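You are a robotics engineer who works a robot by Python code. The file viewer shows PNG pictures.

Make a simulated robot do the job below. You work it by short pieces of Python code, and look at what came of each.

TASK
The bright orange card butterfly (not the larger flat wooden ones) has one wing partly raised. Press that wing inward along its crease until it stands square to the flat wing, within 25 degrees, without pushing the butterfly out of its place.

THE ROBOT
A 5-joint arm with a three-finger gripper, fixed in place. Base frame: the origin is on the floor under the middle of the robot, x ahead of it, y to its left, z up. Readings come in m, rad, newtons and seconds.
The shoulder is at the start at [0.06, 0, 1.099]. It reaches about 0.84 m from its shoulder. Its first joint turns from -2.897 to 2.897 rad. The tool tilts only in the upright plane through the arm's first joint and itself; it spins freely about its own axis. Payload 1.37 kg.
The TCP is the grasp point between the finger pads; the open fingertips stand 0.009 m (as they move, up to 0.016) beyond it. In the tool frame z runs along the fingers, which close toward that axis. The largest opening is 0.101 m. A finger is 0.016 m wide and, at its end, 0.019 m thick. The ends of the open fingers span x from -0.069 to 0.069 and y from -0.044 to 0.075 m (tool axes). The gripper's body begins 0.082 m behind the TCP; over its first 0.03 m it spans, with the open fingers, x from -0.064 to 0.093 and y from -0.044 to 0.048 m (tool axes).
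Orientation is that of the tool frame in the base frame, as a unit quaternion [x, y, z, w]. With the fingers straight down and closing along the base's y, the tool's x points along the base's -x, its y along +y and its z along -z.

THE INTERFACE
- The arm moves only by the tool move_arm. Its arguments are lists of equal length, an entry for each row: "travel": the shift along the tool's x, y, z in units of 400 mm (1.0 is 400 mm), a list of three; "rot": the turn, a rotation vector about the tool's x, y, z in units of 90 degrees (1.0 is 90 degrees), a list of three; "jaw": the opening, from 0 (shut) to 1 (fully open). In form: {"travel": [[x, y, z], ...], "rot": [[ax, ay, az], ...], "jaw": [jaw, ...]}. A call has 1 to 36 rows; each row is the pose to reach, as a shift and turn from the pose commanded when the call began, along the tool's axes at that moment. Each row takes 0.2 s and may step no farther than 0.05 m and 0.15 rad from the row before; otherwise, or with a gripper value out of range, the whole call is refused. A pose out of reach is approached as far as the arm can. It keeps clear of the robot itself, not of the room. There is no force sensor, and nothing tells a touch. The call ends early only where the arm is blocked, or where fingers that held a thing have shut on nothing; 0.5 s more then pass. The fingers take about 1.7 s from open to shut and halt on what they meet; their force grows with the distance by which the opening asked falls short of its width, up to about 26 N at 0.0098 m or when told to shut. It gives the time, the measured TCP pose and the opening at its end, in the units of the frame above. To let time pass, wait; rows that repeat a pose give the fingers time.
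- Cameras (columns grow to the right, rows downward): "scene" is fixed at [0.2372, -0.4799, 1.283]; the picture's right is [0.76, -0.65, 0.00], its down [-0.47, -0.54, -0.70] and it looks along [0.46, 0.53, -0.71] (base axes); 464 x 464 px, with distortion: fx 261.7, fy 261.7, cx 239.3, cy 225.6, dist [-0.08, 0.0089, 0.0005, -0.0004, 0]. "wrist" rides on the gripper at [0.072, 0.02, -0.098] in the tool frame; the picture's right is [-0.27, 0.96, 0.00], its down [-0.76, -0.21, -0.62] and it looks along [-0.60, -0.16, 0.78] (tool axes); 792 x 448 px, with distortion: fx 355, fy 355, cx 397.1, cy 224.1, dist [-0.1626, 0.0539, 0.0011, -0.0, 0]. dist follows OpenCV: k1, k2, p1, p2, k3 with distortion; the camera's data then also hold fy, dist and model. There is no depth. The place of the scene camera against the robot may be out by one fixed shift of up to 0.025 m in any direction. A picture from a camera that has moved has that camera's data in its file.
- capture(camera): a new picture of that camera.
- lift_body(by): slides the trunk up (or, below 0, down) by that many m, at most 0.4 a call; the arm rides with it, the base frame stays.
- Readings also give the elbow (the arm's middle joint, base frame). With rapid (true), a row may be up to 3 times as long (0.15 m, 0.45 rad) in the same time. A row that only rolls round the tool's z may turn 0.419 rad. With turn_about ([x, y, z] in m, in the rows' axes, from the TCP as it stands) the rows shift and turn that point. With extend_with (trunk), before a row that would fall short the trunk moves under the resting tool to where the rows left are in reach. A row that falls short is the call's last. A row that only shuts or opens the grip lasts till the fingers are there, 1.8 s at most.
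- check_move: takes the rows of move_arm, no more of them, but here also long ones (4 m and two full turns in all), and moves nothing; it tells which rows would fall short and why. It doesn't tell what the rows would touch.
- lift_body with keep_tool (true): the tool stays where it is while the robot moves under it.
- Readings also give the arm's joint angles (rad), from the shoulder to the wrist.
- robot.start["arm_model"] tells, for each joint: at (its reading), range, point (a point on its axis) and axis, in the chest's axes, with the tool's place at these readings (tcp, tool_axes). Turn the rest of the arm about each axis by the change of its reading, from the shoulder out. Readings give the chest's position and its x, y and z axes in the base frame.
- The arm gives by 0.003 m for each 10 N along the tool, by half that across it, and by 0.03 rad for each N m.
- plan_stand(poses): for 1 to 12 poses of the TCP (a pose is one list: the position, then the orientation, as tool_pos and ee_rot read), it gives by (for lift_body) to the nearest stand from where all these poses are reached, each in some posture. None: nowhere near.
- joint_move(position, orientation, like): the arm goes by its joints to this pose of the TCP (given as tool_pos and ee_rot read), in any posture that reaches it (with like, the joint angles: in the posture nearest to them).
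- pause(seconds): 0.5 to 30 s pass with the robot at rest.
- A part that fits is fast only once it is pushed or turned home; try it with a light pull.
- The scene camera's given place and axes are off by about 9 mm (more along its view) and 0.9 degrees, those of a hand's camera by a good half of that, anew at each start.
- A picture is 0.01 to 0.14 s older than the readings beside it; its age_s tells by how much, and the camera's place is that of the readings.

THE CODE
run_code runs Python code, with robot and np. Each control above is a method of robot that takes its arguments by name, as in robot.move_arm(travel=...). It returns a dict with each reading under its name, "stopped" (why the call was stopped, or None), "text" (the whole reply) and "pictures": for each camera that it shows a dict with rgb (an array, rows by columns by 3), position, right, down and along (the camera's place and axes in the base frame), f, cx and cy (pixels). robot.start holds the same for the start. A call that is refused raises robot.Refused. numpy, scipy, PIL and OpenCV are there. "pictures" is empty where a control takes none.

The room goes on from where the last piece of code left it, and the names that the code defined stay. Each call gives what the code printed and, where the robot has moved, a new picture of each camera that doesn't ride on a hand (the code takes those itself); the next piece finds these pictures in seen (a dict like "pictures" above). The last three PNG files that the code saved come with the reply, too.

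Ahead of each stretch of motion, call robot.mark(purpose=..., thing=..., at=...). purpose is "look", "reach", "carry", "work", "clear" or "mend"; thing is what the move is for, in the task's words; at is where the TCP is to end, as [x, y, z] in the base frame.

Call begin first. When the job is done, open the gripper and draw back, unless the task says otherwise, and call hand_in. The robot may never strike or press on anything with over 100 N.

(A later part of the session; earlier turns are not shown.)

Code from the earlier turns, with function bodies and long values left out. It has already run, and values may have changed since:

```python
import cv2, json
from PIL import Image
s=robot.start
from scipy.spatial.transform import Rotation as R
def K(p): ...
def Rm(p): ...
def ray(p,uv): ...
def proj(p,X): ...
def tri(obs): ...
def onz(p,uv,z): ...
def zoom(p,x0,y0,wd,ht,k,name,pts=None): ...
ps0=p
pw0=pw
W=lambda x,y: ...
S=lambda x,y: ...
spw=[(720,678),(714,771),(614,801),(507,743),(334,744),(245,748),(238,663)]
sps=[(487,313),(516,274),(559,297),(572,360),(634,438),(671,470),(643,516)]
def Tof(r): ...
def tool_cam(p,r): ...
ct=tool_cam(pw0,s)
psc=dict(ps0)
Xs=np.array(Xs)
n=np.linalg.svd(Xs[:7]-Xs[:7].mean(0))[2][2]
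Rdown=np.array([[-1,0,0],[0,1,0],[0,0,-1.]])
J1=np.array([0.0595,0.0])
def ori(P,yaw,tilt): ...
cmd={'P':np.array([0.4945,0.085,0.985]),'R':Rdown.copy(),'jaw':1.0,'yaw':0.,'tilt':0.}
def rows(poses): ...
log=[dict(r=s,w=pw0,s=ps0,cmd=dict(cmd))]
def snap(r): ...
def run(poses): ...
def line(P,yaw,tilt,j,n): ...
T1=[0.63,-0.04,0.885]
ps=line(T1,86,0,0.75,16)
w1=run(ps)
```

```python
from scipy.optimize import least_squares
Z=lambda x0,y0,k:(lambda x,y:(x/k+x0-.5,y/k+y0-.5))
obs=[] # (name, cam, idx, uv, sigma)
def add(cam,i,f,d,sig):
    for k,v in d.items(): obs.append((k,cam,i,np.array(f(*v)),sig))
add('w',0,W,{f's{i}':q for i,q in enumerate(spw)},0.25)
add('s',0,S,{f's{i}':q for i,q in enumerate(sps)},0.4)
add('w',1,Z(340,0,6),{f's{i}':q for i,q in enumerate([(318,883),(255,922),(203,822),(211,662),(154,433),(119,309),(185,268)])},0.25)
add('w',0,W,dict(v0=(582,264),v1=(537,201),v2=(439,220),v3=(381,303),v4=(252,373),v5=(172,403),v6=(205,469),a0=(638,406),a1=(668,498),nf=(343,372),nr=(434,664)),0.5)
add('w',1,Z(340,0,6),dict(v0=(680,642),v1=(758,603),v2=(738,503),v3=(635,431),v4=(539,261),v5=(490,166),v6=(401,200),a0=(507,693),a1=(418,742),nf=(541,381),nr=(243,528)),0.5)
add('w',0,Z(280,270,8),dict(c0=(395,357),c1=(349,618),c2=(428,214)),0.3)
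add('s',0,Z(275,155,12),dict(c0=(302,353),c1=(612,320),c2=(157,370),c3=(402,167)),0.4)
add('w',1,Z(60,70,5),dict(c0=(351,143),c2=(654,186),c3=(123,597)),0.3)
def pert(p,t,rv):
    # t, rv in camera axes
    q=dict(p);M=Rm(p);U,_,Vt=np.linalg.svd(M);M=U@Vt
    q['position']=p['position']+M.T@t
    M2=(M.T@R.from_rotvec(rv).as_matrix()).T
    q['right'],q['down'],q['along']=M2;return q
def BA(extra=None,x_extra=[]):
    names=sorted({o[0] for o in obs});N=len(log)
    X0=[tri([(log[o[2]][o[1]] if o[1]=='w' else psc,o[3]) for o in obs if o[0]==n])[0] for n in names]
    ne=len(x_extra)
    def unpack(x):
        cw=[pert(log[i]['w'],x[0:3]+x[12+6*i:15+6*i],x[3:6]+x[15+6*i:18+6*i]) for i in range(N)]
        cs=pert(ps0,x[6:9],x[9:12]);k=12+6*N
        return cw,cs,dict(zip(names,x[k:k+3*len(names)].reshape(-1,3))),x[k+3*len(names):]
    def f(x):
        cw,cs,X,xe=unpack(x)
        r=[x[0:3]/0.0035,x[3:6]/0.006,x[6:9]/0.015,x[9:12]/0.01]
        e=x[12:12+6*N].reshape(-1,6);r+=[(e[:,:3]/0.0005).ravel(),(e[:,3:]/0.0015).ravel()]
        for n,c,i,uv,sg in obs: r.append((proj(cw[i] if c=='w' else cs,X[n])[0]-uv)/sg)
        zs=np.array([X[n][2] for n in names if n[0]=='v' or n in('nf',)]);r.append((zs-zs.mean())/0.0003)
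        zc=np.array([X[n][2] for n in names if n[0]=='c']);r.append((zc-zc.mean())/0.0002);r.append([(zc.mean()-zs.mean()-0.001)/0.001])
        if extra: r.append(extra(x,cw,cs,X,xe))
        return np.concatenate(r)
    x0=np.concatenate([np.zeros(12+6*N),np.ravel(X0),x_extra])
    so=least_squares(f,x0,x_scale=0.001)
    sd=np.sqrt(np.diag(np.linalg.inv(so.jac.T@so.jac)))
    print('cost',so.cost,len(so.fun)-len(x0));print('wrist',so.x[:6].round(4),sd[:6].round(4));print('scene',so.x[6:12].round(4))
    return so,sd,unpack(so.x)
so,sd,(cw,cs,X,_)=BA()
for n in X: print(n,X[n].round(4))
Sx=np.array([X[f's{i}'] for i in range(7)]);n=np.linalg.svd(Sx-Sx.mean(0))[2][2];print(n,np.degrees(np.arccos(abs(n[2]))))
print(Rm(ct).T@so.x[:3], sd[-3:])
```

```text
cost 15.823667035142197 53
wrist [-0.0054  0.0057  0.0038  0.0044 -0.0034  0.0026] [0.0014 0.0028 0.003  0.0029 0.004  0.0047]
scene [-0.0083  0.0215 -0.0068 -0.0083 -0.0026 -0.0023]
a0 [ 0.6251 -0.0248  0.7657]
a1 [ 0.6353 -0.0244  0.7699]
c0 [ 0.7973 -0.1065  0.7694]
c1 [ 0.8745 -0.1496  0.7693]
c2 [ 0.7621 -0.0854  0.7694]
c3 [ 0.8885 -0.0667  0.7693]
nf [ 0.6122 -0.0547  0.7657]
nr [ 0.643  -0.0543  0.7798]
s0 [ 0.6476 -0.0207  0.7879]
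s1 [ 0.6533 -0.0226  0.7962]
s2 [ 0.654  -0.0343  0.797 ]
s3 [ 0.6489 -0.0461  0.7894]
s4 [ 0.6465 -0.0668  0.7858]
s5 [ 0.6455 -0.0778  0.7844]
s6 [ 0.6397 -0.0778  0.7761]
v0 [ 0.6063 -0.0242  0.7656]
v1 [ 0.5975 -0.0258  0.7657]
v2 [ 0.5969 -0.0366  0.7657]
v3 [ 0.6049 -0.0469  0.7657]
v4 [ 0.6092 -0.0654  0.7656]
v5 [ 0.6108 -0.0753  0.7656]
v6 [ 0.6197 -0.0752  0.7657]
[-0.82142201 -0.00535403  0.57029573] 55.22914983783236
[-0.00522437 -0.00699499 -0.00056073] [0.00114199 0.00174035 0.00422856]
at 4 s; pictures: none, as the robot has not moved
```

```python
ang=np.radians(15.28)
ctn=dict(ct);ctn['position']=np.array([0.0723,0.0197,-0.098])
for l in log:
    c=tool_cam(l['w'],l['r']);print(c['position'].round(4),Rm(c).round(4).tolist())
M=np.mean([Rm(tool_cam(l['w'],l['r'])) for l in log],0);ctn['right'],ctn['down'],ctn['along']=M
def fax(a):
    u=np.array([np.cos(np.radians(a)),np.sin(np.radians(a)),0]);return u,np.array([-u[1],u[0],0])
def rect(img,c,a,off,r0=0.0,r1=0.09,z0=-0.085,z1=0.025,k=8000):
    u,v=fax(a)
    rr,zz=np.meshgrid(np.arange(r0,r1,1/k),np.arange(z0,z1,1/k))
    P=rr[...,None]*u+off*v+zz[...,None]*np.array([0,0,1.])
    cc=(P-c['position'])@Rm(c).T;x=cc[...,0]/cc[...,2];y=cc[...,1]/cc[...,2];q=x*x+y*y;d=c['dist']
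    f=1+d[0]*q+d[1]*q*q;xx=x*f+2*d[2]*x*y;yy=y*f+d[2]*(q+2*y*y)
    im=cv2.remap(img,(xx*c['f']+c['cx']).astype('f4'),(yy*c['f']+c['cy']).astype('f4'),cv2.INTER_CUBIC)
    im=(255*(im/255.)**0.7).astype('u1')
    for r in np.arange(0,r1,0.01):
        xq=int(round((r-r0)*k));im[:,min(xq,im.shape[1]-1)]//=2;cv2.putText(im,f'{r*1000:.0f}',(xq+2,12),0,0.4,(0,0,255))
    for z in np.arange(-0.08,z1,0.01):
        yq=int(round((z-z0)*k))
        if 0<=yq<im.shape[0]: im[yq]//=2;cv2.putText(im,f'{z*1000:.0f}',(2,yq-2),0,0.4,(0,0,255))
    return im
cc=pert(ctn,so.x[:3],so.x[3:6]);print(cc['position'])
for i,nm in((0,'a.png'),(1,'b.png')):
    Image.fromarray(np.hstack([rect(log[i]['w']['rgb'],cc,90,-0.008),rect(log[i]['w']['rgb'],cc,-30,0.008)])).save(nm)
```

```text
[ 0.0727  0.0188 -0.0981] [[-0.2636, 0.9647, -0.0017], [-0.7557, -0.2075, -0.6211], [-0.5996, -0.1624, 0.7836]]
[ 0.0737  0.0191 -0.0976] [[-0.2647, 0.9643, -0.0011], [-0.7562, -0.2083, -0.6204], [-0.5984, -0.1634, 0.7843]]
[ 0.06707959  0.01270208 -0.09855919]
at 4 s; pictures: a.png, b.png
```

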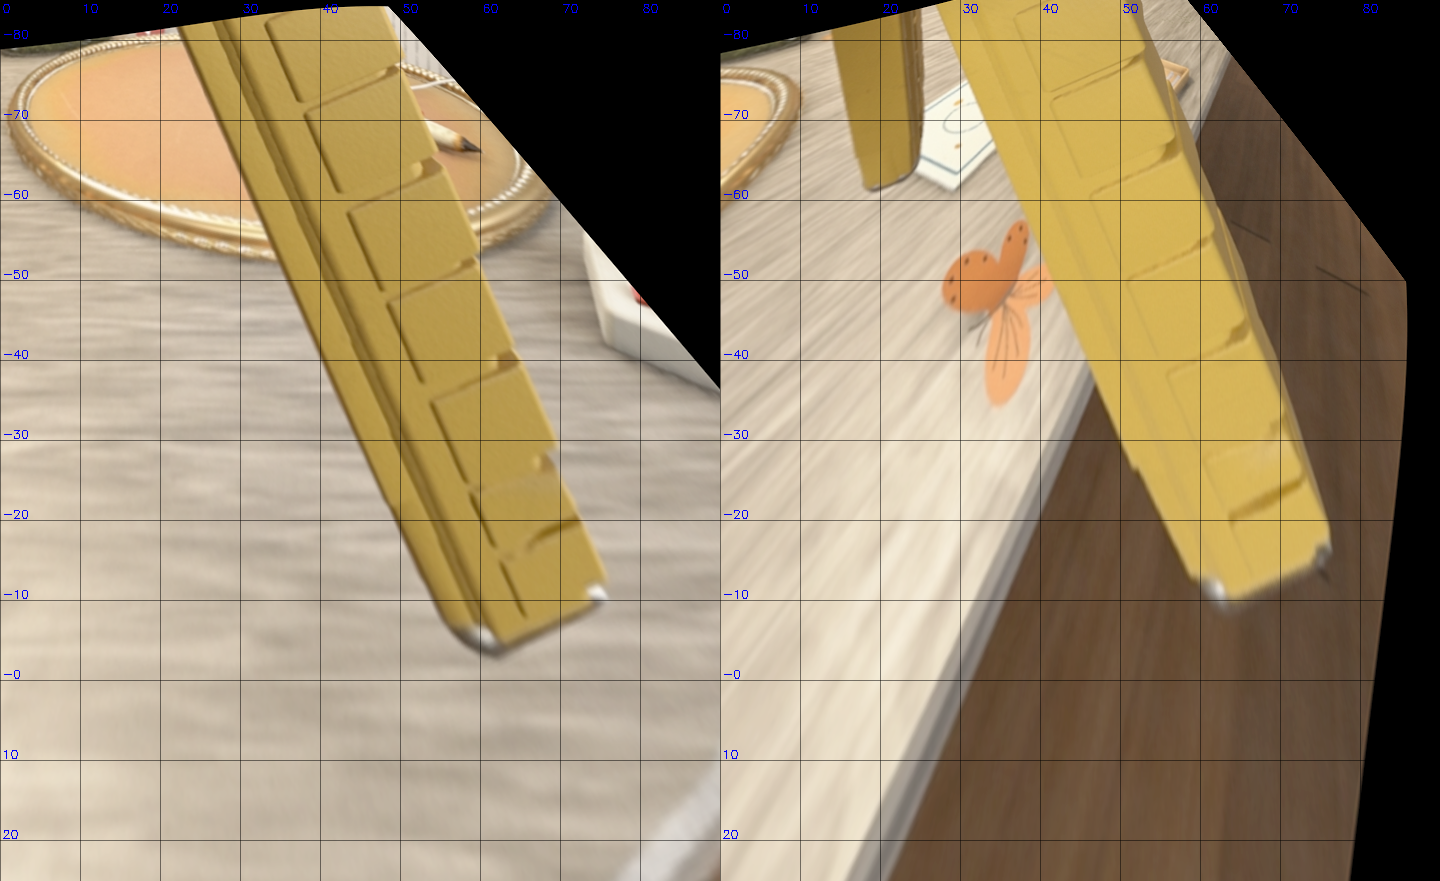

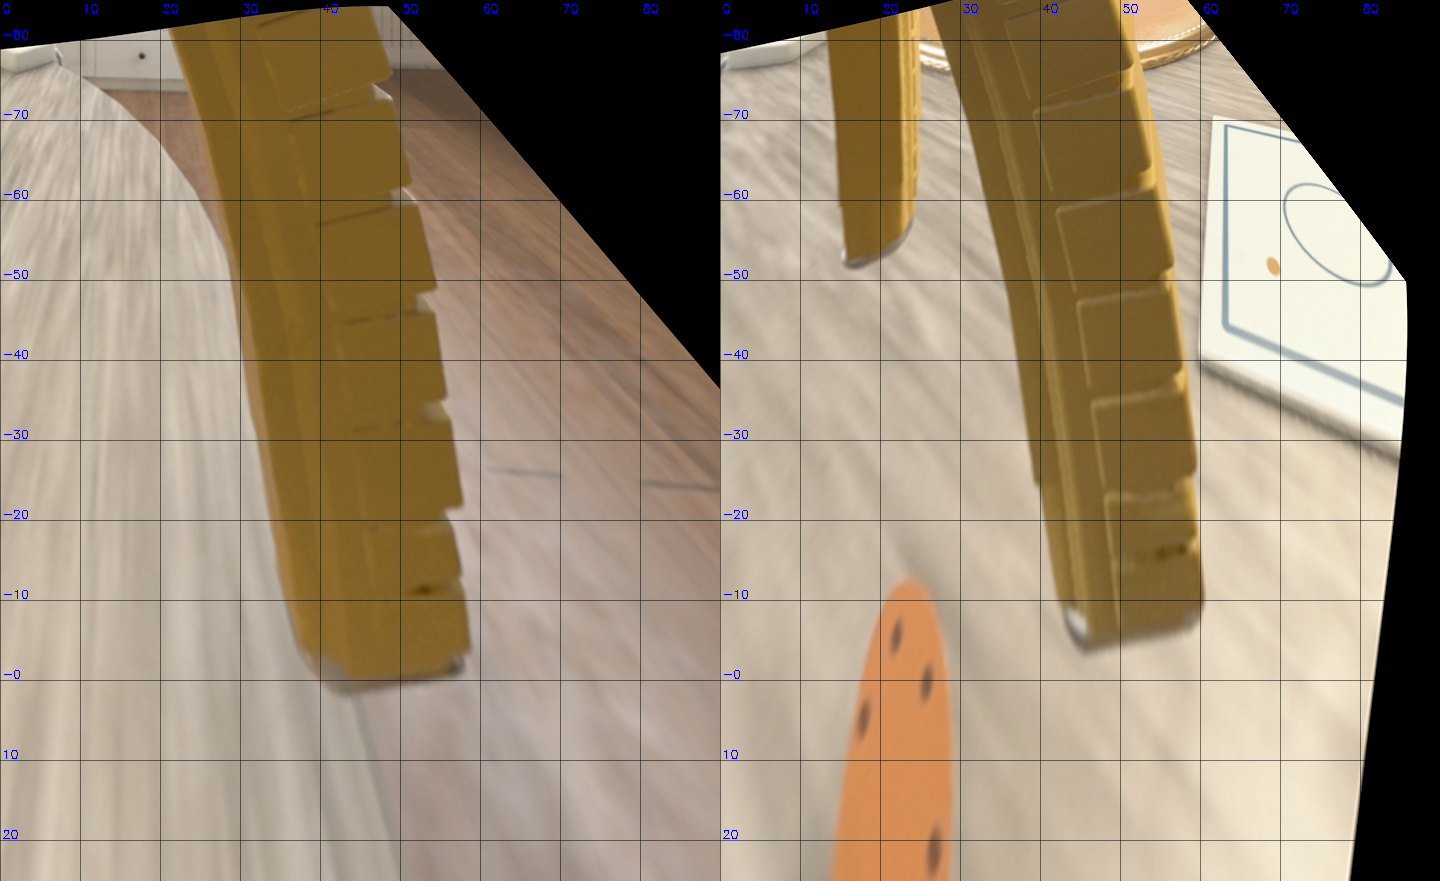

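```python
def zoomg(p,x0,y0,wd,ht,k,name,pts=None,g=0.7):
    q=dict(p);q['rgb']=(255*(p['rgb']/255.)**g).astype('u1');zoom(q,x0,y0,wd,ht,k,name,pts)
zoomg(w1,230,50,110,110,8,'a.png')
zoomg(w1,515,130,110,100,8,'b.png')
zoomg(w1,345,262,75,75,10,'c.png')
```

```text
at 4 s; pictures: a.png, b.png, c.png
```

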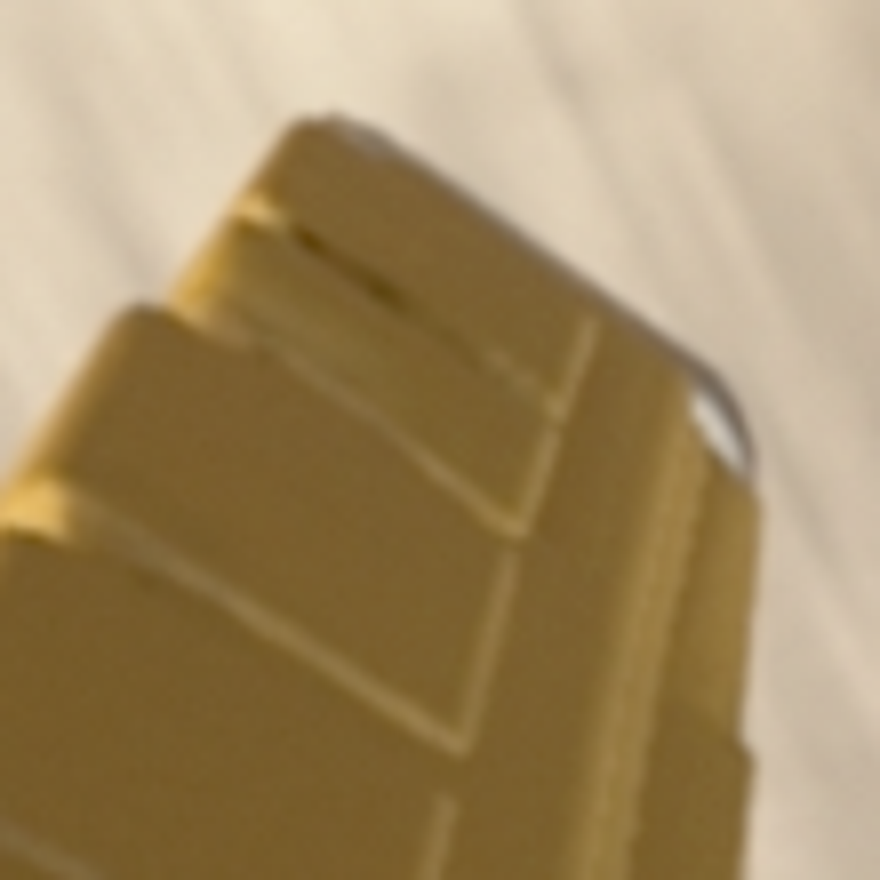

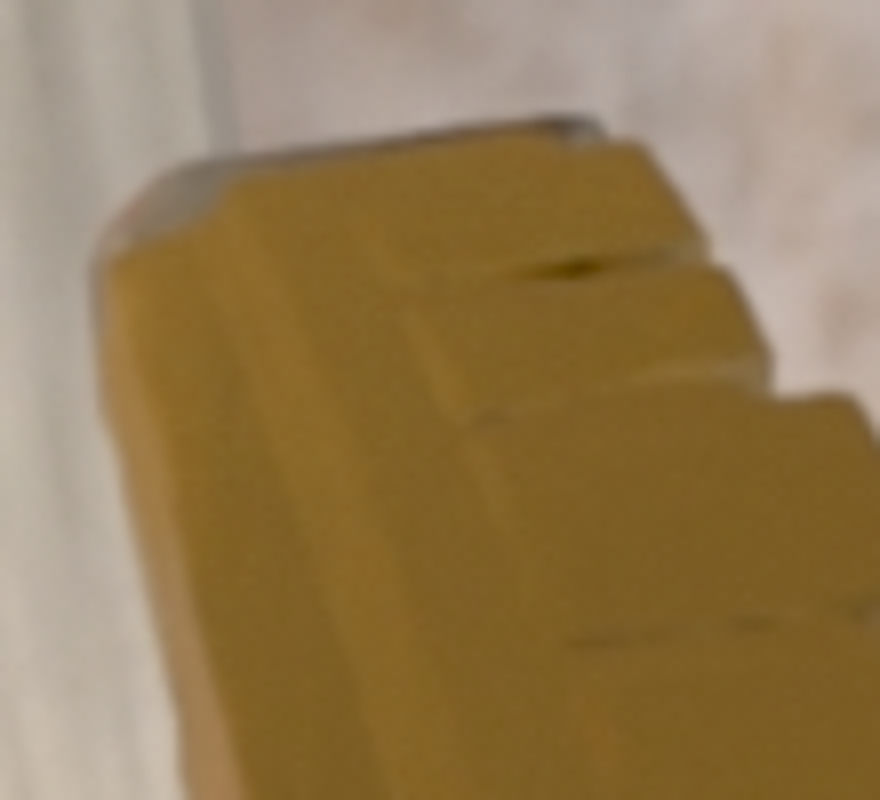

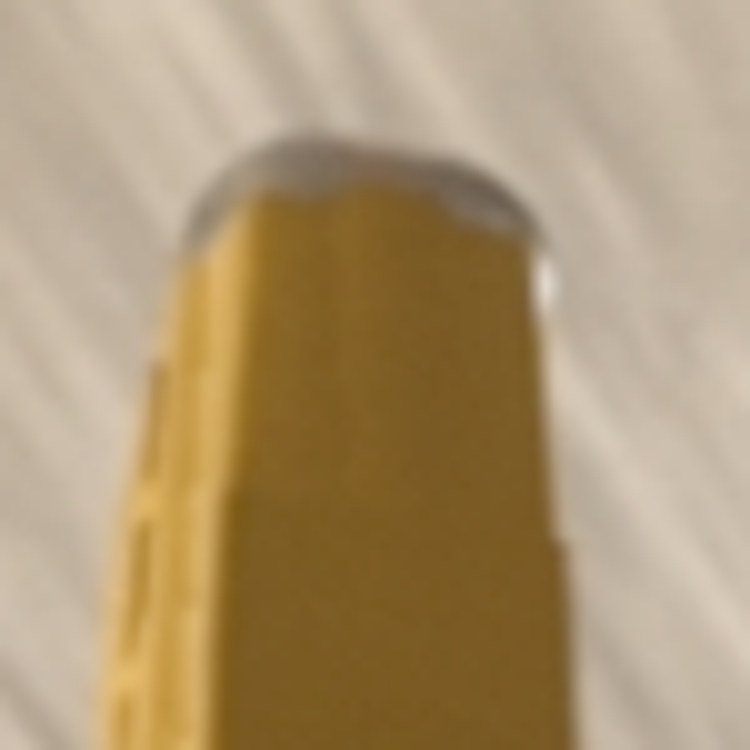

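```python
sil=[]
def adds(cam,i,a,f,pts,sig):
    sil.append((cam,i,a,np.array([f(*q) for q in pts]),sig))
adds('w',0,90,Z(575,130,8),[(100,440),(104,300),(110,205),(135,165),(185,128),(235,110),(400,114),(600,117),(680,122),(745,200),(762,270)],0.0003)
adds('w',0,-30,Z(170,10,8),[(120,290),(170,185),(235,110),(290,122),(400,185),(550,272),(680,352),(735,400),(775,470),(815,640),(840,790)],0.0003)
adds('w',0,210,Z(330,300,8),[(172,290),(195,190),(215,140),(250,105),(290,90),(350,97),(420,110),(460,138),(478,180),(487,260),(497,320)],0.0003)
adds('w',1,-30,Z(230,50,8),[(190,275),(260,170),(335,113),(380,130),(500,212),(620,305),(715,370),(748,420),(757,470),(752,600),(745,720)],0.0003)
adds('w',1,90,Z(515,130,8),[(100,400),(90,280),(100,230),(140,187),(190,160),(350,138),(540,116),(595,120),(680,195),(750,305)],0.0003)
adds('w',1,210,Z(345,262,10),[(135,440),(165,305),(190,220),(240,158),(300,130),(370,143),(460,160),(520,198),(555,260),(552,400),(558,500)],0.0003)
adds('s',0,-30,Z(110,50,8),[(356,718),(400,723),(426,724),(347,660),(435,660)],0.0012)
adds('s',0,210,Z(110,50,8),[(722,608),(745,601),(772,585),(697,570),(757,535)],0.0012)
adds('s',1,90,Z(215,120,10),[(138,480),(143,517),(175,529),(212,527),(232,480)],0.0012)
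adds('s',1,-30,Z(215,120,10),[(470,470),(492,506),(540,509),(562,485)],0.0012)
adds('s',1,210,Z(215,120,10),[(305,371),(336,369),(345,330),(283,330)],0.0012)
def nrm(p,uv):
    n=cv2.undistortPointsIter(np.array(uv,float)[:,None],K(p),np.array(p['dist']),None,None,(3,100,1e-9))[:,0]
    d=np.c_[n,np.ones(len(n))];return d/np.linalg.norm(d,axis=1)[:,None]
def fsdf(Pt,a,st,sh):
    # st: (r,z of end-face centre, phi outward lean); sh: hw,ht,rc,taper
    u,v=fax(a);r,z,ph=st;hw,ht,rc,tp=sh
    e=np.sin(ph)*u+np.cos(ph)*np.array([0,0,1.]);o=np.cos(ph)*u-np.sin(ph)*np.array([0,0,1.])
    Q=Pt-(r*u+[0,0,z]);l=Q@e
    q=np.stack([np.abs(Q@v)-(hw-tp*l)+rc,np.abs(Q@o)-(ht-tp*l)+rc,np.abs(l+0.0175)-0.0175+rc],-1)
    return np.linalg.norm(np.maximum(q,0),axis=-1)+np.minimum(q.max(-1),0)-rc
Mn=Rm(ctn);U,_,Vt=np.linalg.svd(Mn);Mn=U@Vt
def toolpose(i):
    p=log[i]['w'];Rt=Rm(p).T@Mn;U,_,Vt=np.linalg.svd(Rt);Rt=U@Vt
    return p['position']-Rt@ctn['position'],Rt
def extra(x,cw,cs,X,xe,show=False):
    sh=xe[:4];st=xe[4:].reshape(-1,3);cc=pert(ctn,x[:3],x[3:6]);out=[]
    for cam,i,a,uv,sg in sil:
        d=nrm(log[i][cam],uv)
        if cam=='w': o=cc['position'];d=d@Rm(cc)
        else:
            P,Rt=toolpose(i);o=Rt.T@(cs['position']-P);d=d@Rm(cs)@Rt
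        u,v=fax(a);c=st[i,0]*u+[0,0,st[i,1]]
        t=(d@(c-o))[:,None]+np.linspace(-0.035,0.015,251)
        e=fsdf(o+t[...,None]*d[:,None],a,st[i],sh).min(1)
        if show: print(cam,i,a,(e*1000).round(1))
        out.append(e/sg)
    out.append([(sh[0]-0.008)/0.002,(sh[1]-0.0095)/0.001,(sh[2]-0.003)/0.002,(sh[3]-0.02)/0.02])
    out.append([(st[0,2]-np.radians(24))/0.03])
    return np.concatenate(out)
xe0=[0.008,0.0095,0.003,0.02, 0.068,0.002,0.42, 0.05,0.008,0.15]
so,sd,(cw,cs,X,xe)=BA(extra,xe0)
print(xe.round(4),sd[-len(xe):].round(4));extra(so.x,cw,cs,X,xe,True)
cc=pert(ctn,so.x[:3],so.x[3:6]);print(cc['position'],X['v3'],X['nf'])
for i in range(2): print(toolpose(i)[0])
```

```text
cost 64.09575065463945 136
wrist [-0.0031  0.0045  0.003   0.0012 -0.0085  0.0056] [0.0003 0.0022 0.0027 0.0019 0.0024 0.0014]
scene [-0.0083  0.0166 -0.0135 -0.0158 -0.0042 -0.0006]
[ 0.0072  0.0101 -0.0007  0.0034  0.0701 -0.0035  0.3478  0.0513  0.0031
  0.0941] [0.0001 0.0001 0.0015 0.0072 0.0005 0.0035 0.0095 0.0004 0.0035 0.0116]
w 0 90 [ 0.2  0.2  0.1 -0.7 -0.   0.4  0.1 -0.2 -0.1  0.5  0.2]
w 0 -30 [-0.3 -0.1 -0.6 -0.2 -0.1  0.   0.  -0.2 -0.7  0.2  0.7]
w 0 210 [ 0.3  0.2 -0.2 -0.4  0.4  0.4  0.4 -0.4 -0.1 -0.1  0. ]
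w 1 -30 [-0.2 -0.1 -0.5 -0.1  0.1  0.1  0.3 -0.3 -0.6 -0.   0.4]
w 1 90 [ 0.2  0.2 -0.3 -0.2  0.3  0.1 -0.2 -0.2  0.4  0.2]
w 1 210 [-0.   0.2  0.1 -0.6  0.5  0.4  0.4 -0.4  0.1 -0.2 -0.2]
s 0 -30 [-0.3 -0.5  1.   0.9 -0.1]
s 0 210 [-0.5  0.1 -0.2 -1.3  0.9]
s 1 90 [ 0.4  0.4 -0.9  1.  -0.5]
s 1 -30 [ 0.   0.6 -0.3  0.5]
s 1 210 [-0.2 -0.2 -0.1  0.5]
[ 0.06790115  0.01523601 -0.09842408] [ 0.6036973  -0.04678714  0.76573775] [ 0.61102351 -0.05454893  0.76573524]
[0.49456929 0.08476436 0.98507853]
[ 0.63117285 -0.04174559  0.88352857]
at 4 s; pictures: none, as the robot has not moved
```

```python
import matplotlib
```

```text
Traceback (most recent call last):
  File "code13", line 2, in <module>
    import matplotlib
ModuleNotFoundError: No module named 'matplotlib'
at 4 s; pictures: none, as the robot has not moved
```

```python
def bframe(X):
    zt=np.mean([X[f'v{i}'][2] for i in range(7)])
    Sx=np.array([X[f's{i}'] for i in range(7)]);m=Sx.mean(0);n=np.linalg.svd(Sx-m)[2][2];n*=np.sign(n[2])
    eo=-np.array([n[0],n[1],0]);eo/=np.linalg.norm(eo);es=np.cross([0,0,1],eo)
    O=X['nf'].copy();O[2]=zt;O=O+eo*((m-O)@n)/(eo@n)
    return O,eo,es,n
O,eo,es,nw=bframe(X);print(O,eo,np.degrees(np.arccos(nw[2])))
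def omask(img):
    h=cv2.cvtColor(img,cv2.COLOR_RGB2HSV);return ((h[...,0]<16)&(h[...,0]>5)&(h[...,1]>140)&(h[...,2]>130)).astype('u1')
m=omask(w1['rgb']);m[:,:340]=0;m[170:]=0;m[:,500:]=0;m=cv2.morphologyEx(m,cv2.MORPH_CLOSE,np.ones((7,7)))
cn=max(cv2.findContours(m,cv2.RETR_EXTERNAL,cv2.CHAIN_APPROX_NONE)[0],key=len)[:,0]
d=nrm(w1,cn)@Rm(cw[1]);o=cw[1]['position']
Pf=o+d*((O[2]-o[2])/d[:,2])[:,None];Pr=o+d*(((O-o)@nw)/(d@nw))[:,None]
fl=np.c_[(Pf-O)@es,-(Pf-O)@eo];eu=np.cross(es,nw);ra=np.c_[(Pr-O)@es,(Pr-O)@eu]
ra=ra[fl[:,1]<0];fl=fl[fl[:,1]>0]
im=np.full((700,1000,3),255,'u1')
for g in range(0,1000,100): im[:,g]=200;im[min(g,699)]=200
for A,c in((fl,(255,0,0)),(ra,(0,0,255))):
    for q in A: cv2.circle(im,(int(500+q[0]*1e4),int(600-q[1]*1e4)),2,c,-1)
Image.fromarray(im).save('a.png')
```

```text
[ 0.63110159 -0.05457503  0.76571382] [ 0.99999916 -0.00129991 -0.        ] 55.20783393901359
at 4 s; pictures: a.png
```

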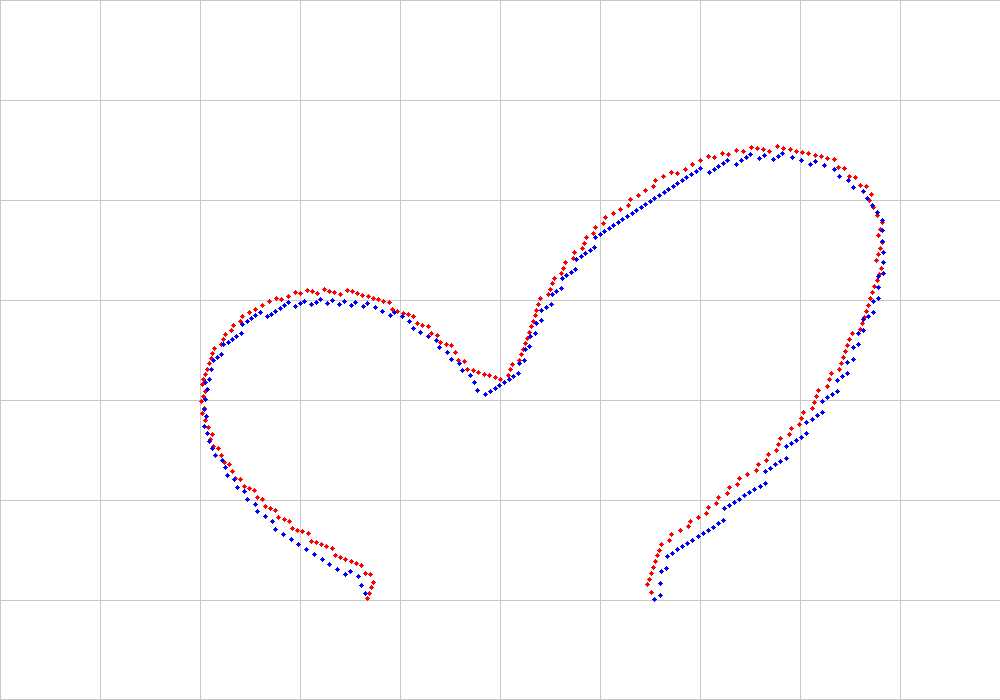

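```python
out_=np.array([(-13,0),(-13,2.5),(-20,6.5),(-26,11.5),(-29,16),(-30,21),(-28.5,25.5),(-24,29.3),(-18,30.5),(-12,29.6),(-7,27),(-3,23),(0,19.5),(2,24),(5,30.5),(10,37),(16,41.7),(22,44.3),(28,45),(33,43.8),(37,40.5),(38.3,35),(36.5,28),(33,21),(27,13),(21,8),(16,5),(15,0)])/1000
gs,gu=np.meshgrid(np.arange(-0.031,0.04,0.001),np.arange(0,0.046,0.001))
ins=np.array([cv2.pointPolygonTest((out_*1000).astype('f4'),(a*1000,b*1000),False)>=0 for a,b in zip(gs.ravel(),gu.ravel())])
WP=np.vstack([np.c_[gs.ravel(),gu.ravel()][ins],out_])
def wing(th,pts=WP): 
    t=np.radians(th);return O+pts[:,:1]*es+pts[:,1:]*(np.cos(t)*eo+np.sin(t)*np.array([0,0,1.]))
SH=[0.0075,0.0098,0.003,0.02]
L1,L2=0.043,0.057
def fst(c,st0=(0.069,-0.003,0.37)):
    r0,z0,p0=st0;rb=r0-(L1+L2)*np.sin(p0);zb=z0-(L1+L2)*np.cos(p0)
    return np.array([rb+L1*np.sin(p0-c/2)+L2*np.sin(p0-c),zb+L1*np.cos(p0-c/2)+L2*np.cos(p0-c),p0-c])
def heel(st,sg=1,a=90,sv=0):
    u,v=fax(a);r,z,ph=st;zz=np.array([0,0,1.]);e=np.sin(ph)*u+np.cos(ph)*zz;o=np.cos(ph)*u-np.sin(ph)*zz
    return r*u+z*zz-e*SH[2]+sg*o*(SH[1]-SH[2])+sv*v*(SH[0]-SH[2])
def place(H,st,yaw,tilt):
    P=H.copy()
    for _ in range(4): P=H-ori(P,yaw,tilt)@heel(st)
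    return P,ori(P,yaw,tilt)
def report(P,Rt,st,th0=55):
    o=[]
    for a in(-30,210):
        for th in np.arange(th0,150,1.):
            e=fsdf((wing(th)-P)@Rt,a,st,SH)
            if th==th0: c0=e.min()
            if e.min()>0: break
        o.append(f'F{a}: clr {c0*1000:.1f} th {th:.0f} at {(WP[e.argmin()]*1000).round()} low {min((P+Rt@heel(st,sg,a,sv))[2]-SH[2]-O[2] for sg in(1,-1) for sv in(1,-1))*1000:.1f}')
    for th in np.arange(th0,180,1.):
        if fsdf((wing(th)-P)@Rt,90,st,SH).min()<0: break
    return ' | '.join(o)+f' | max {th:.0f}'
print(fst(0.253))
for sp,up,yaw in((0.009,0.028,88),(0.009,0.028,84),(0.007,0.026,88)):
    print(sp,up,yaw)
    H=O+sp*es-up*eo+[0,0,SH[2]]
    for c,tilt in((0.33,5),(0.37,5),(0.41,7),(0.45,10),(0.5,13),(0.55,16),(0.6,18),(0.65,20),(0.68,21),(0.71,22),(0.74,23)):
        st=fst(c);P,Rt=place(H,st,yaw,tilt)
        print(c,tilt,'rin %.1f'%((st[0]-SH[1]*np.cos(st[2]))*1000),report(P,Rt,st))
```

```text
[0.04985959 0.00210908 0.117     ]
0.009 0.028 88
0.33 5 rin 34.1 F-30: clr 13.8 th 55 at [-24.  29.] low 5.3 | F210: clr 8.4 th 55 at [35. 42.] low 5.0 | max 110
0.37 5 rin 30.9 F-30: clr 9.5 th 55 at [-24.  29.] low 5.4 | F210: clr 4.2 th 55 at [35. 42.] low 5.2 | max 112
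0.41 7 rin 27.8 F-30: clr 4.7 th 55 at [-20.  30.] low 7.5 | F210: clr -0.8 th 57 at [35. 42.] low 7.2 | max 115
0.45 10 rin 24.7 F-30: clr -0.5 th 57 at [-20.  30.] low 10.2 | F210: clr -5.4 th 68 at [35. 42.] low 9.8 | max 118
0.5 13 rin 20.9 F-30: clr -5.6 th 71 at [-18.  30.] low 12.2 | F210: clr -7.9 th 79 at [33. 44.] low 11.5 | max 122
0.55 16 rin 17.1 F-30: clr -7.6 th 84 at [-15.  30.] low 13.3 | F210: clr -7.6 th 88 at [33. 44.] low 12.5 | max 126
0.6 18 rin 13.3 F-30: clr -5.3 th 96 at [-11.  29.] low 13.2 | F210: clr -6.4 th 96 at [31. 44.] low 12.4 | max 129
0.65 20 rin 9.6 F-30: clr -2.5 th 109 at [-6. 17.] low 12.6 | F210: clr -3.5 th 106 at [22. 16.] low 11.8 | max 132
0.68 21 rin 7.4 F-30: clr 0.0 th 55 at [-11.  20.] low 11.9 | F210: clr -1.5 th 118 at [20. 16.] low 11.2 | max 133
0.71 22 rin 5.2 F-30: clr 2.4 th 55 at [-9. 17.] low 11.2 | F210: clr 1.0 th 55 at [25. 17.] low 10.5 | max 135
0.74 23 rin 3.1 F-30: clr 4.6 th 55 at [-7. 15.] low 10.3 | F210: clr 3.4 th 55 at [23. 15.] low 9.6 | max 136
0.009 0.028 84
0.33 5 rin 34.1 F-30: clr 12.5 th 55 at [-24.  29.] low 5.1 | F210: clr 8.2 th 55 at [33. 44.] low 5.2 | max 110
0.37 5 rin 30.9 F-30: clr 8.0 th 55 at [-24.  29.] low 5.2 | F210: clr 4.0 th 55 at [33. 44.] low 5.3 | max 111
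0.41 7 rin 27.8 F-30: clr 2.9 th 55 at [-24.  29.] low 7.3 | F210: clr -1.1 th 57 at [33. 44.] low 7.4 | max 114
0.45 10 rin 24.7 F-30: clr -1.9 th 61 at [-24.  29.] low 9.9 | F210: clr -5.4 th 67 at [32. 44.] low 10.1 | max 118
0.5 13 rin 20.9 F-30: clr -6.3 th 75 at [-20.  30.] low 11.7 | F210: clr -7.7 th 77 at [31. 44.] low 12.0 | max 122
0.55 16 rin 17.1 F-30: clr -7.4 th 88 at [-17.  30.] low 12.8 | F210: clr -7.6 th 86 at [30. 44.] low 13.1 | max 126
0.6 18 rin 13.3 F-30: clr -4.4 th 98 at [-13.  29.] low 12.6 | F210: clr -6.9 th 95 at [28. 44.] low 12.9 | max 129
0.65 20 rin 9.6 F-30: clr -1.4 th 113 at [-7. 17.] low 12.0 | F210: clr -3.9 th 103 at [20. 17.] low 12.4 | max 131
0.68 21 rin 7.4 F-30: clr 0.9 th 55 at [-13.  18.] low 11.4 | F210: clr -2.0 th 116 at [18. 17.] low 11.7 | max 133
0.71 22 rin 5.2 F-30: clr 3.2 th 55 at [-11.  16.] low 10.7 | F210: clr 0.5 th 55 at [22. 18.] low 11.0 | max 134
0.74 23 rin 3.1 F-30: clr 5.3 th 55 at [-9. 14.] low 9.8 | F210: clr 3.0 th 55 at [21. 16.] low 10.1 | max 136
0.007 0.026 88
0.33 5 rin 34.1 F-30: clr 16.1 th 55 at [-24.  29.] low 5.3 | F210: clr 9.1 th 55 at [33. 44.] low 5.0 | max 107
0.37 5 rin 30.9 F-30: clr 11.7 th 55 at [-24.  29.] low 5.4 | F210: clr 4.9 th 55 at [33. 44.] low 5.1 | max 109
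0.41 7 rin 27.8 F-30: clr 6.9 th 55 at [-24.  29.] low 7.5 | F210: clr -0.0 th 56 at [33. 44.] low 7.2 | max 112
0.45 10 rin 24.7 F-30: clr 1.8 th 55 at [-20.  30.] low 10.2 | F210: clr -4.5 th 66 at [33. 44.] low 9.8 | max 116
0.5 13 rin 20.9 F-30: clr -4.1 th 67 at [-18.  30.] low 12.2 | F210: clr -7.9 th 76 at [32. 44.] low 11.5 | max 120
0.55 16 rin 17.1 F-30: clr -7.7 th 80 at [-16.  30.] low 13.4 | F210: clr -7.7 th 86 at [31. 44.] low 12.5 | max 124
0.6 18 rin 13.3 F-30: clr -6.0 th 92 at [-13.  29.] low 13.2 | F210: clr -7.3 th 94 at [29. 44.] low 12.3 | max 127
0.65 20 rin 9.6 F-30: clr -3.4 th 103 at [-10.  28.] low 12.6 | F210: clr -4.4 th 102 at [27. 43.] low 11.8 | max 130
0.68 21 rin 7.4 F-30: clr -1.6 th 114 at [-6. 17.] low 12.0 | F210: clr -2.8 th 112 at [18. 16.] low 11.1 | max 131
0.71 22 rin 5.2 F-30: clr 0.7 th 55 at [-11.  18.] low 11.2 | F210: clr -0.6 th 123 at [17. 17.] low 10.4 | max 133
0.74 23 rin 3.1 F-30: clr 3.0 th 55 at [-9. 16.] low 10.4 | F210: clr 1.7 th 55 at [21. 16.] low 9.6 | max 134
at 4 s; pictures: none, as the robot has not moved
```

```python
H=O+0.008*es-0.026*eo+[0,0,SH[2]]
P,Rt=place(H+[0,0,0.03],fst(0.35),86,5);print(P)
robot.mark(purpose='reach',thing='flat wing of the orange card butterfly',at=(P-[0,0,0.03]).tolist())
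w2=run(line(P,86,5,0.65,8))
zoom(w2,0,0,792,448,2,'a.png')
zoom(log[2]['s'],210,145,80,80,11,'b.png')
```

```text
[ 0.65387243 -0.04994852  0.80279457]
t: 6.0
tool_pos: [0.6537, -0.0504, 0.8029]
ee_rot: [-0.682, 0.73, -0.033, 0.029]
grip_width: 0.0644
joint angles: [0.086, 1.309, 0.0, 0.843, 0.0, 0.901, -1.588]
elbow: [0.3971, -0.0302, 1.1516]
joints allow a turn about the tool's z of: [4.538, -1.396]
trunk travel left (down, up): [-0.498, 0.092]
chest position: [0.0007, 0.0003, 1.0989]
chest axes: [[1.0, 0.0, -0.0006], [0.0, 1.0, -0.0006], [0.0006, 0.0006, 1.0]]
stopped None cmd [ 0.65387243 -0.04994852  0.80279457]
at 6 s; pictures: scene, a.png, b.png
```

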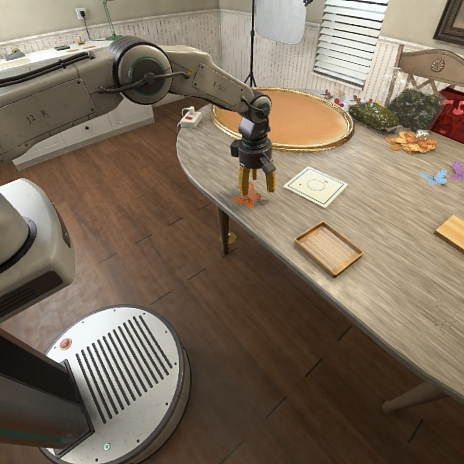

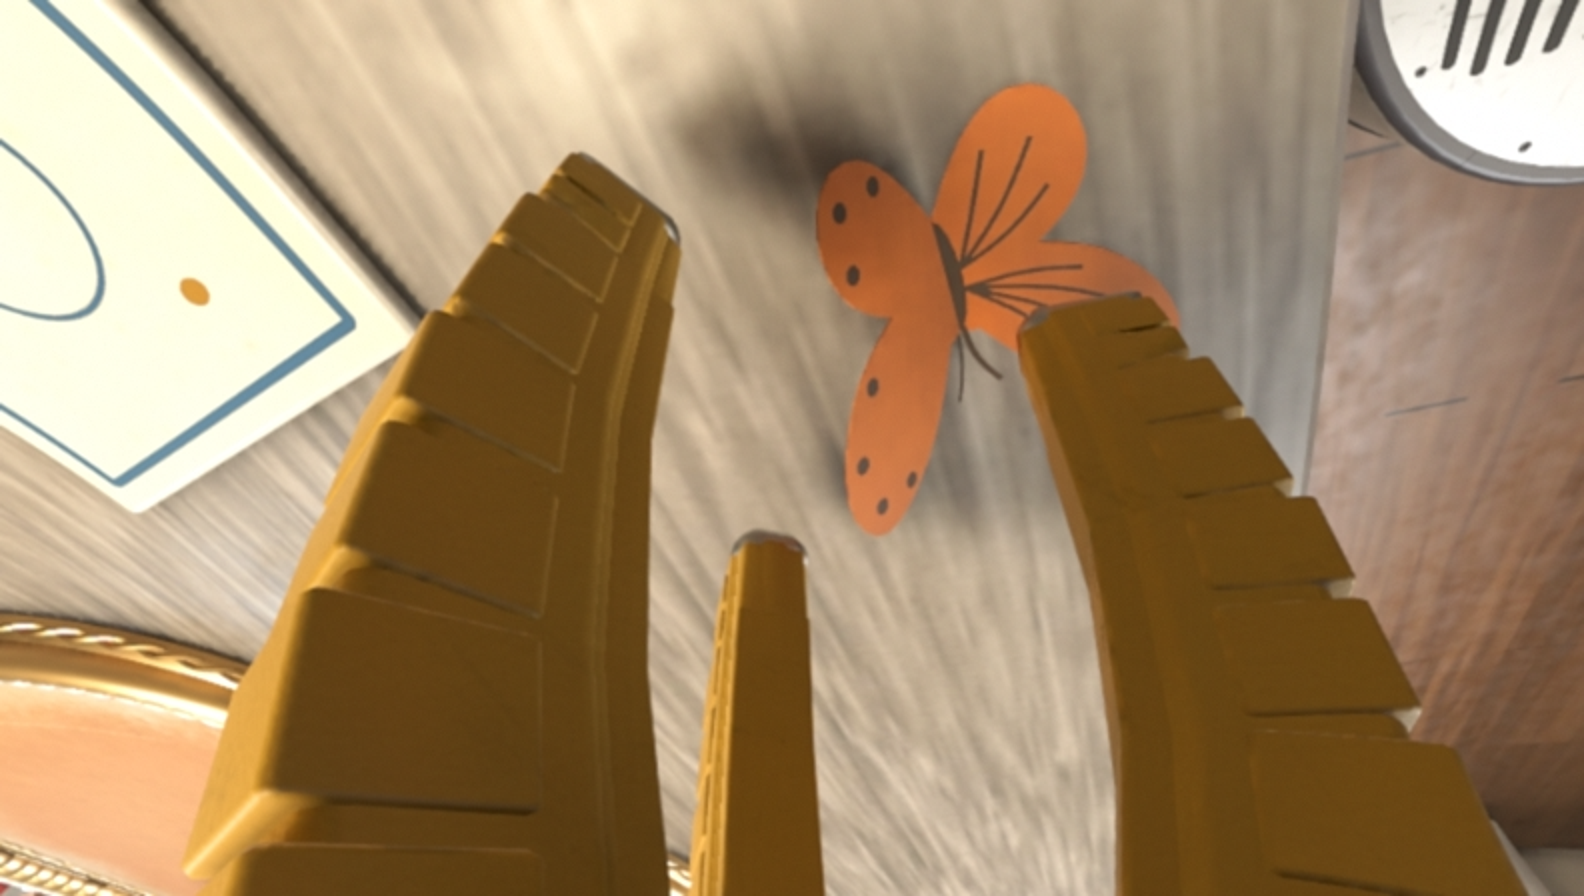

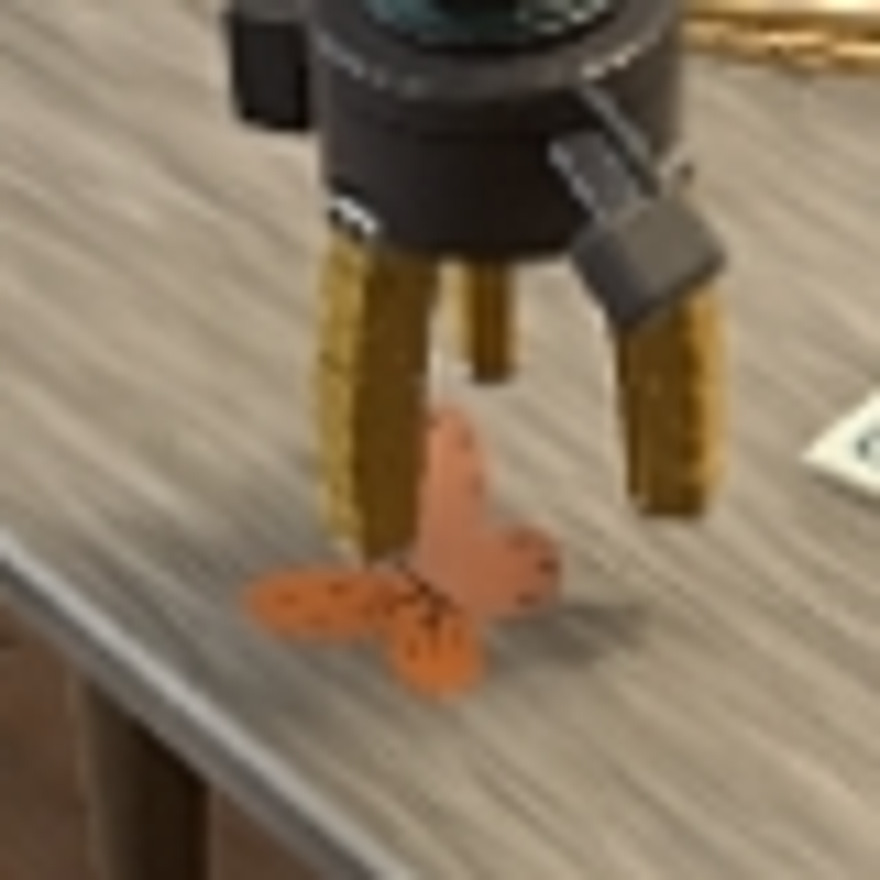

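```python
zoom(w2,395,55,160,220,5,'a.png')
zoom(w2,40,120,160,140,6,'b.png')
def tipsview(p,boxes,name,k=8):
    ims=[]
    for x0,y0,wd,ht in boxes:
        zoomg(p,x0,y0,wd,ht,k,'/tmp/t.bmp');ims.append(np.array(Image.open('/tmp/t.bmp')))
    Image.fromarray(np.hstack(ims)).save(name)
tipsview(w2,[(265,70,80,85),(355,255,55,85),(505,135,95,85)],'c.png',6)
```

```text
at 6 s; pictures: a.png, b.png, c.png
```

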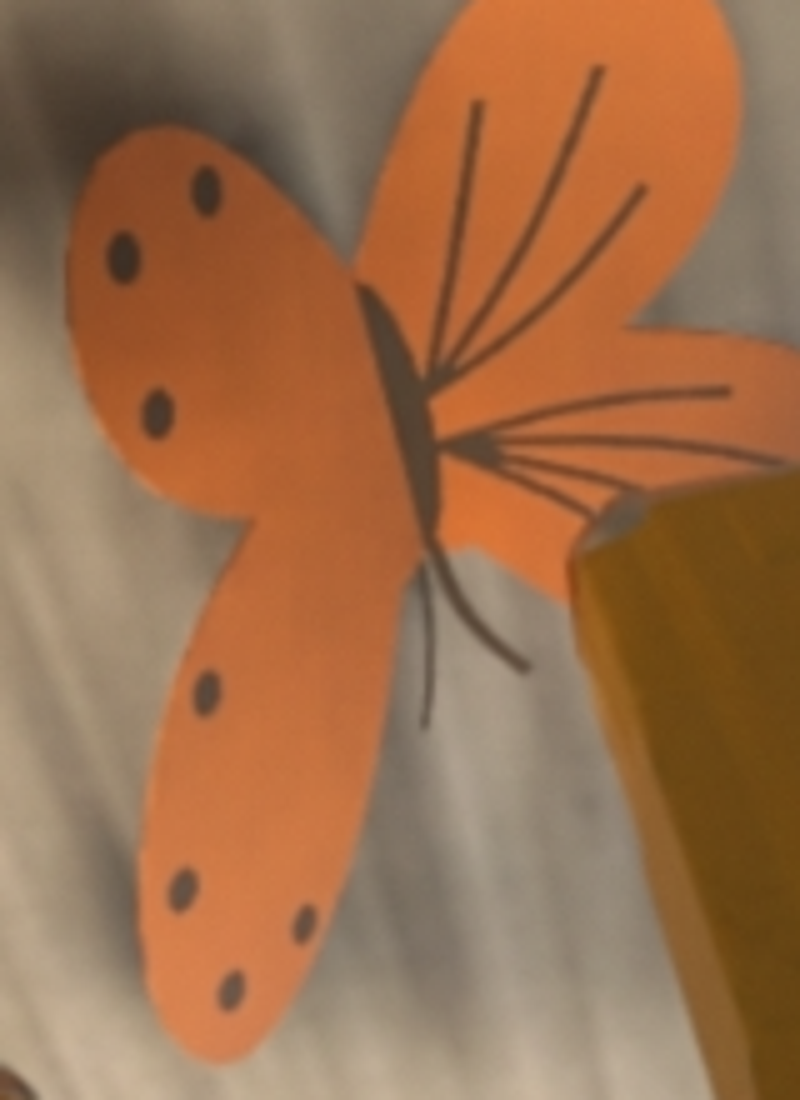

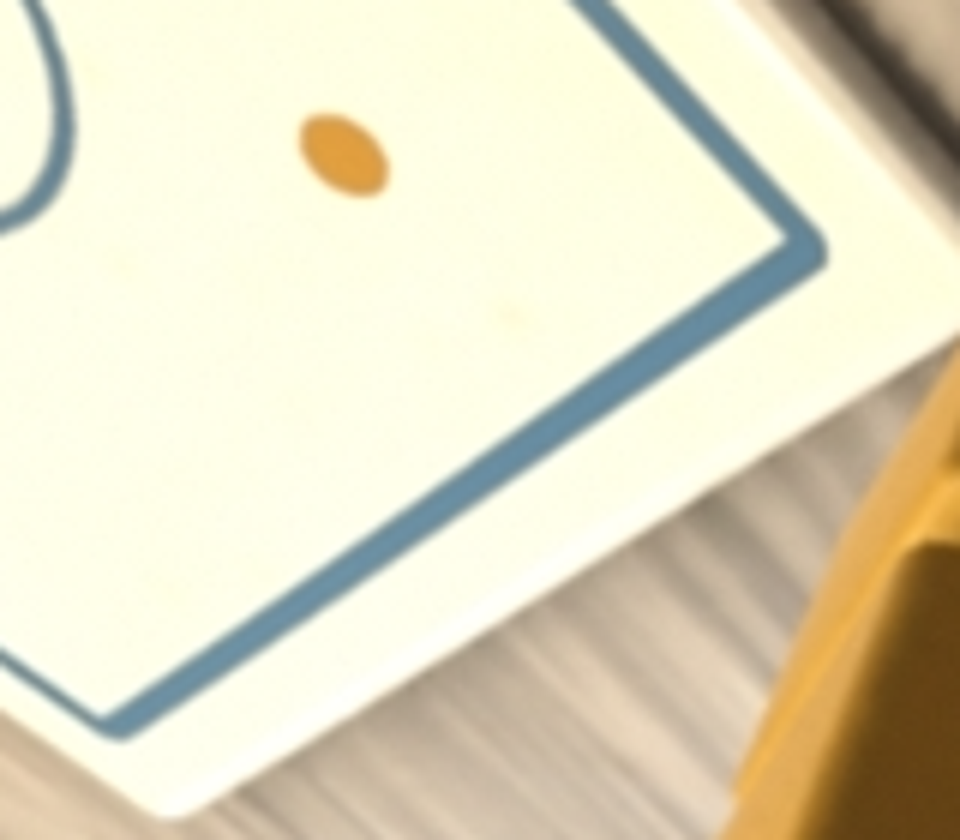

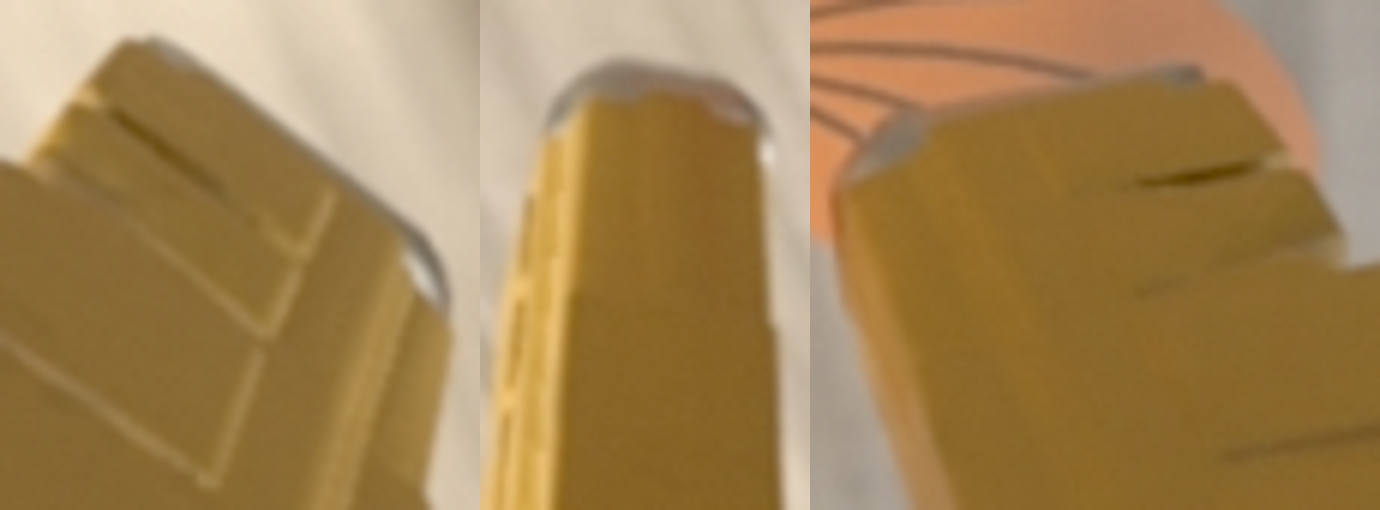

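```python
add('w',2,Z(395,55,5),{f's{i}':q for i,q in enumerate([(305,924),(231,991),(183,890),(207,693),(158,414),(124,258),(207,191)])},0.25)
add('w',2,Z(395,55,5),dict(v3=(733,391),v4=(645,185),v5=(600,66),v6=(478,100),a0=(530,670),a1=(424,730),nf=(624,327),nr=(255,518)),0.5)
add('w',2,Z(40,120,6),dict(c0=(344,155),c2=(810,250),c3=(114,730)),0.3)
adds('w',2,-30,Z(265,70,6),[(40,138),(95,72),(152,37),(185,52),(270,118),(350,180),(420,236),(443,270),(451,305),(445,400),(432,490)],0.0003)
adds('w',2,210,Z(355-80,255,6),[(512,270),(534,170),(552,110),(585,75),(625,57),(670,65),(720,77),(755,102),(775,145),(771,240),(773,300)],0.0003)
adds('w',2,90,Z(505-135,135,6),[(840,280),(832,205),(845,160),(875,128),(915,107),(1030,87),(1150,66),(1197,66),(1262,120),(1328,205)],0.0003)
adds('s',2,-30,Z(210,145,11),[(624,470),(645,519),(695,520),(722,470)],0.0012)
adds('s',2,210,Z(210,145,11),[(475,383),(505,383),(517,340),(455,330)],0.0012)
adds('s',2,90,Z(210,145,11),[(320,500),(335,548),(372,564)],0.0012)
xe0=[0.0078,0.0098,0.003,0.01, 0.070,-0.003,0.37, 0.051,0.0035,0.11,0.044,0.005,0.02]
def extra2(x,cw,cs,X,xe): return np.r_[extra(x,cw,cs,X,xe),(xe[2]-0.0028)/0.0003]
so,sd,(cw,cs,X,xe)=BA(extra2,xe0)
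print(xe.round(4),sd[-len(xe):].round(4));extra(so.x,cw,cs,X,xe,True)
cc=pert(ctn,so.x[:3],so.x[3:6]);print(cc['position'],X['v3'],X['nf'])
for i in range(3): print(toolpose(i)[0],so.x[12+6*i:18+6*i].round(4))
print(bframe(X))
```

```text
cost 97.99555308430271 213
wrist [-0.0034  0.0041  0.003  -0.     -0.009   0.0066] [0.0003 0.0019 0.0024 0.0016 0.002  0.0011]
scene [-0.0093  0.0215 -0.0082 -0.0085 -0.0025 -0.0023]
[ 0.0073  0.0106  0.0034  0.0273  0.0714 -0.0012  0.3875  0.0519  0.0057
  0.1169  0.0459  0.0068  0.0365] [0.0001 0.0001 0.0002 0.0063 0.0004 0.0031 0.0151 0.0003 0.0031 0.0162
 0.0003 0.0031 0.0158]
w 0 90 [ 0.1  0.2  0.1 -0.3 -0.2  0.4  0.1 -0.2  0.4  0.9  0.5]
w 0 -30 [-0.8 -0.6  0.  -0.1 -0.1 -0.  -0.1 -0.5 -0.3  0.2  0.3]
w 0 210 [ 0.5  0.4 -0.1 -0.5  0.2  0.3  0.2 -0.1  0.1 -0.3 -0.4]
w 1 -30 [-0.8 -0.6 -0.1 -0.2  0.  -0.   0.2 -0.2 -0.3 -0.   0.1]
w 1 90 [ 0.2  0.3 -0.  -0.2  0.3  0.1 -0.2  0.2  0.8  0.4]
w 1 210 [ 0.2  0.4  0.3 -0.5  0.2  0.2  0.1 -0.4  0.3 -0.4 -0.6]
s 0 -30 [0.3 0.1 1.6 0.7 0.7]
s 0 210 [-0.7  0.3 -0.  -1.6 -0. ]
s 1 90 [ 0.6  0.1 -1.3  1.  -0.2]
s 1 -30 [ 0.7  0.3 -0.6 -0.1]
s 1 210 [-1.  -0.7 -0.4  0.6]
w 2 -30 [-0.6 -0.4 -0.1 -0.2 -0.1 -0.   0.  -0.3 -0.3  0.2  0.2]
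w 2 210 [ 0.2  0.3  0.2 -0.6  0.4  0.4  0.2 -0.3  0.3 -0.4 -0.6]
w 2 90 [ 0.3  0.3 -0.3 -0.3  0.3  0.1 -0.1  0.3  0.7  0.4]
s 2 -30 [ 0.3  1.4 -0.7  1.3]
s 2 210 [-0.4  0.7  0.5 -0.5]
s 2 90 [ 1.5 -0.   0.3]
[ 0.06832923  0.01513685 -0.0981874 ] [ 0.60358353 -0.04689843  0.76652484] [ 0.6110243  -0.05464494  0.7664989 ]
[0.49456929 0.08476436 0.98507853] [-0.0003  0.      0.      0.0009 -0.0002 -0.001 ]
[ 0.63117285 -0.04174559  0.88352857] [ 0.0001  0.0006  0.     -0.0011 -0.0004  0.0005]
[ 0.65494524 -0.05083784  0.80227878] [-0.0002 -0.0005  0.0002  0.0006  0.0001  0.0009]
(array([ 0.63060915, -0.05472654,  0.76651689]), array([ 0.99999132, -0.0041661 , -0.        ]), array([ 0.0041661 ,  0.99999132, -0.        ]), array([-0.81971767,  0.00341506,  0.57275761]))
at 6 s; pictures: none, as the robot has not moved
```

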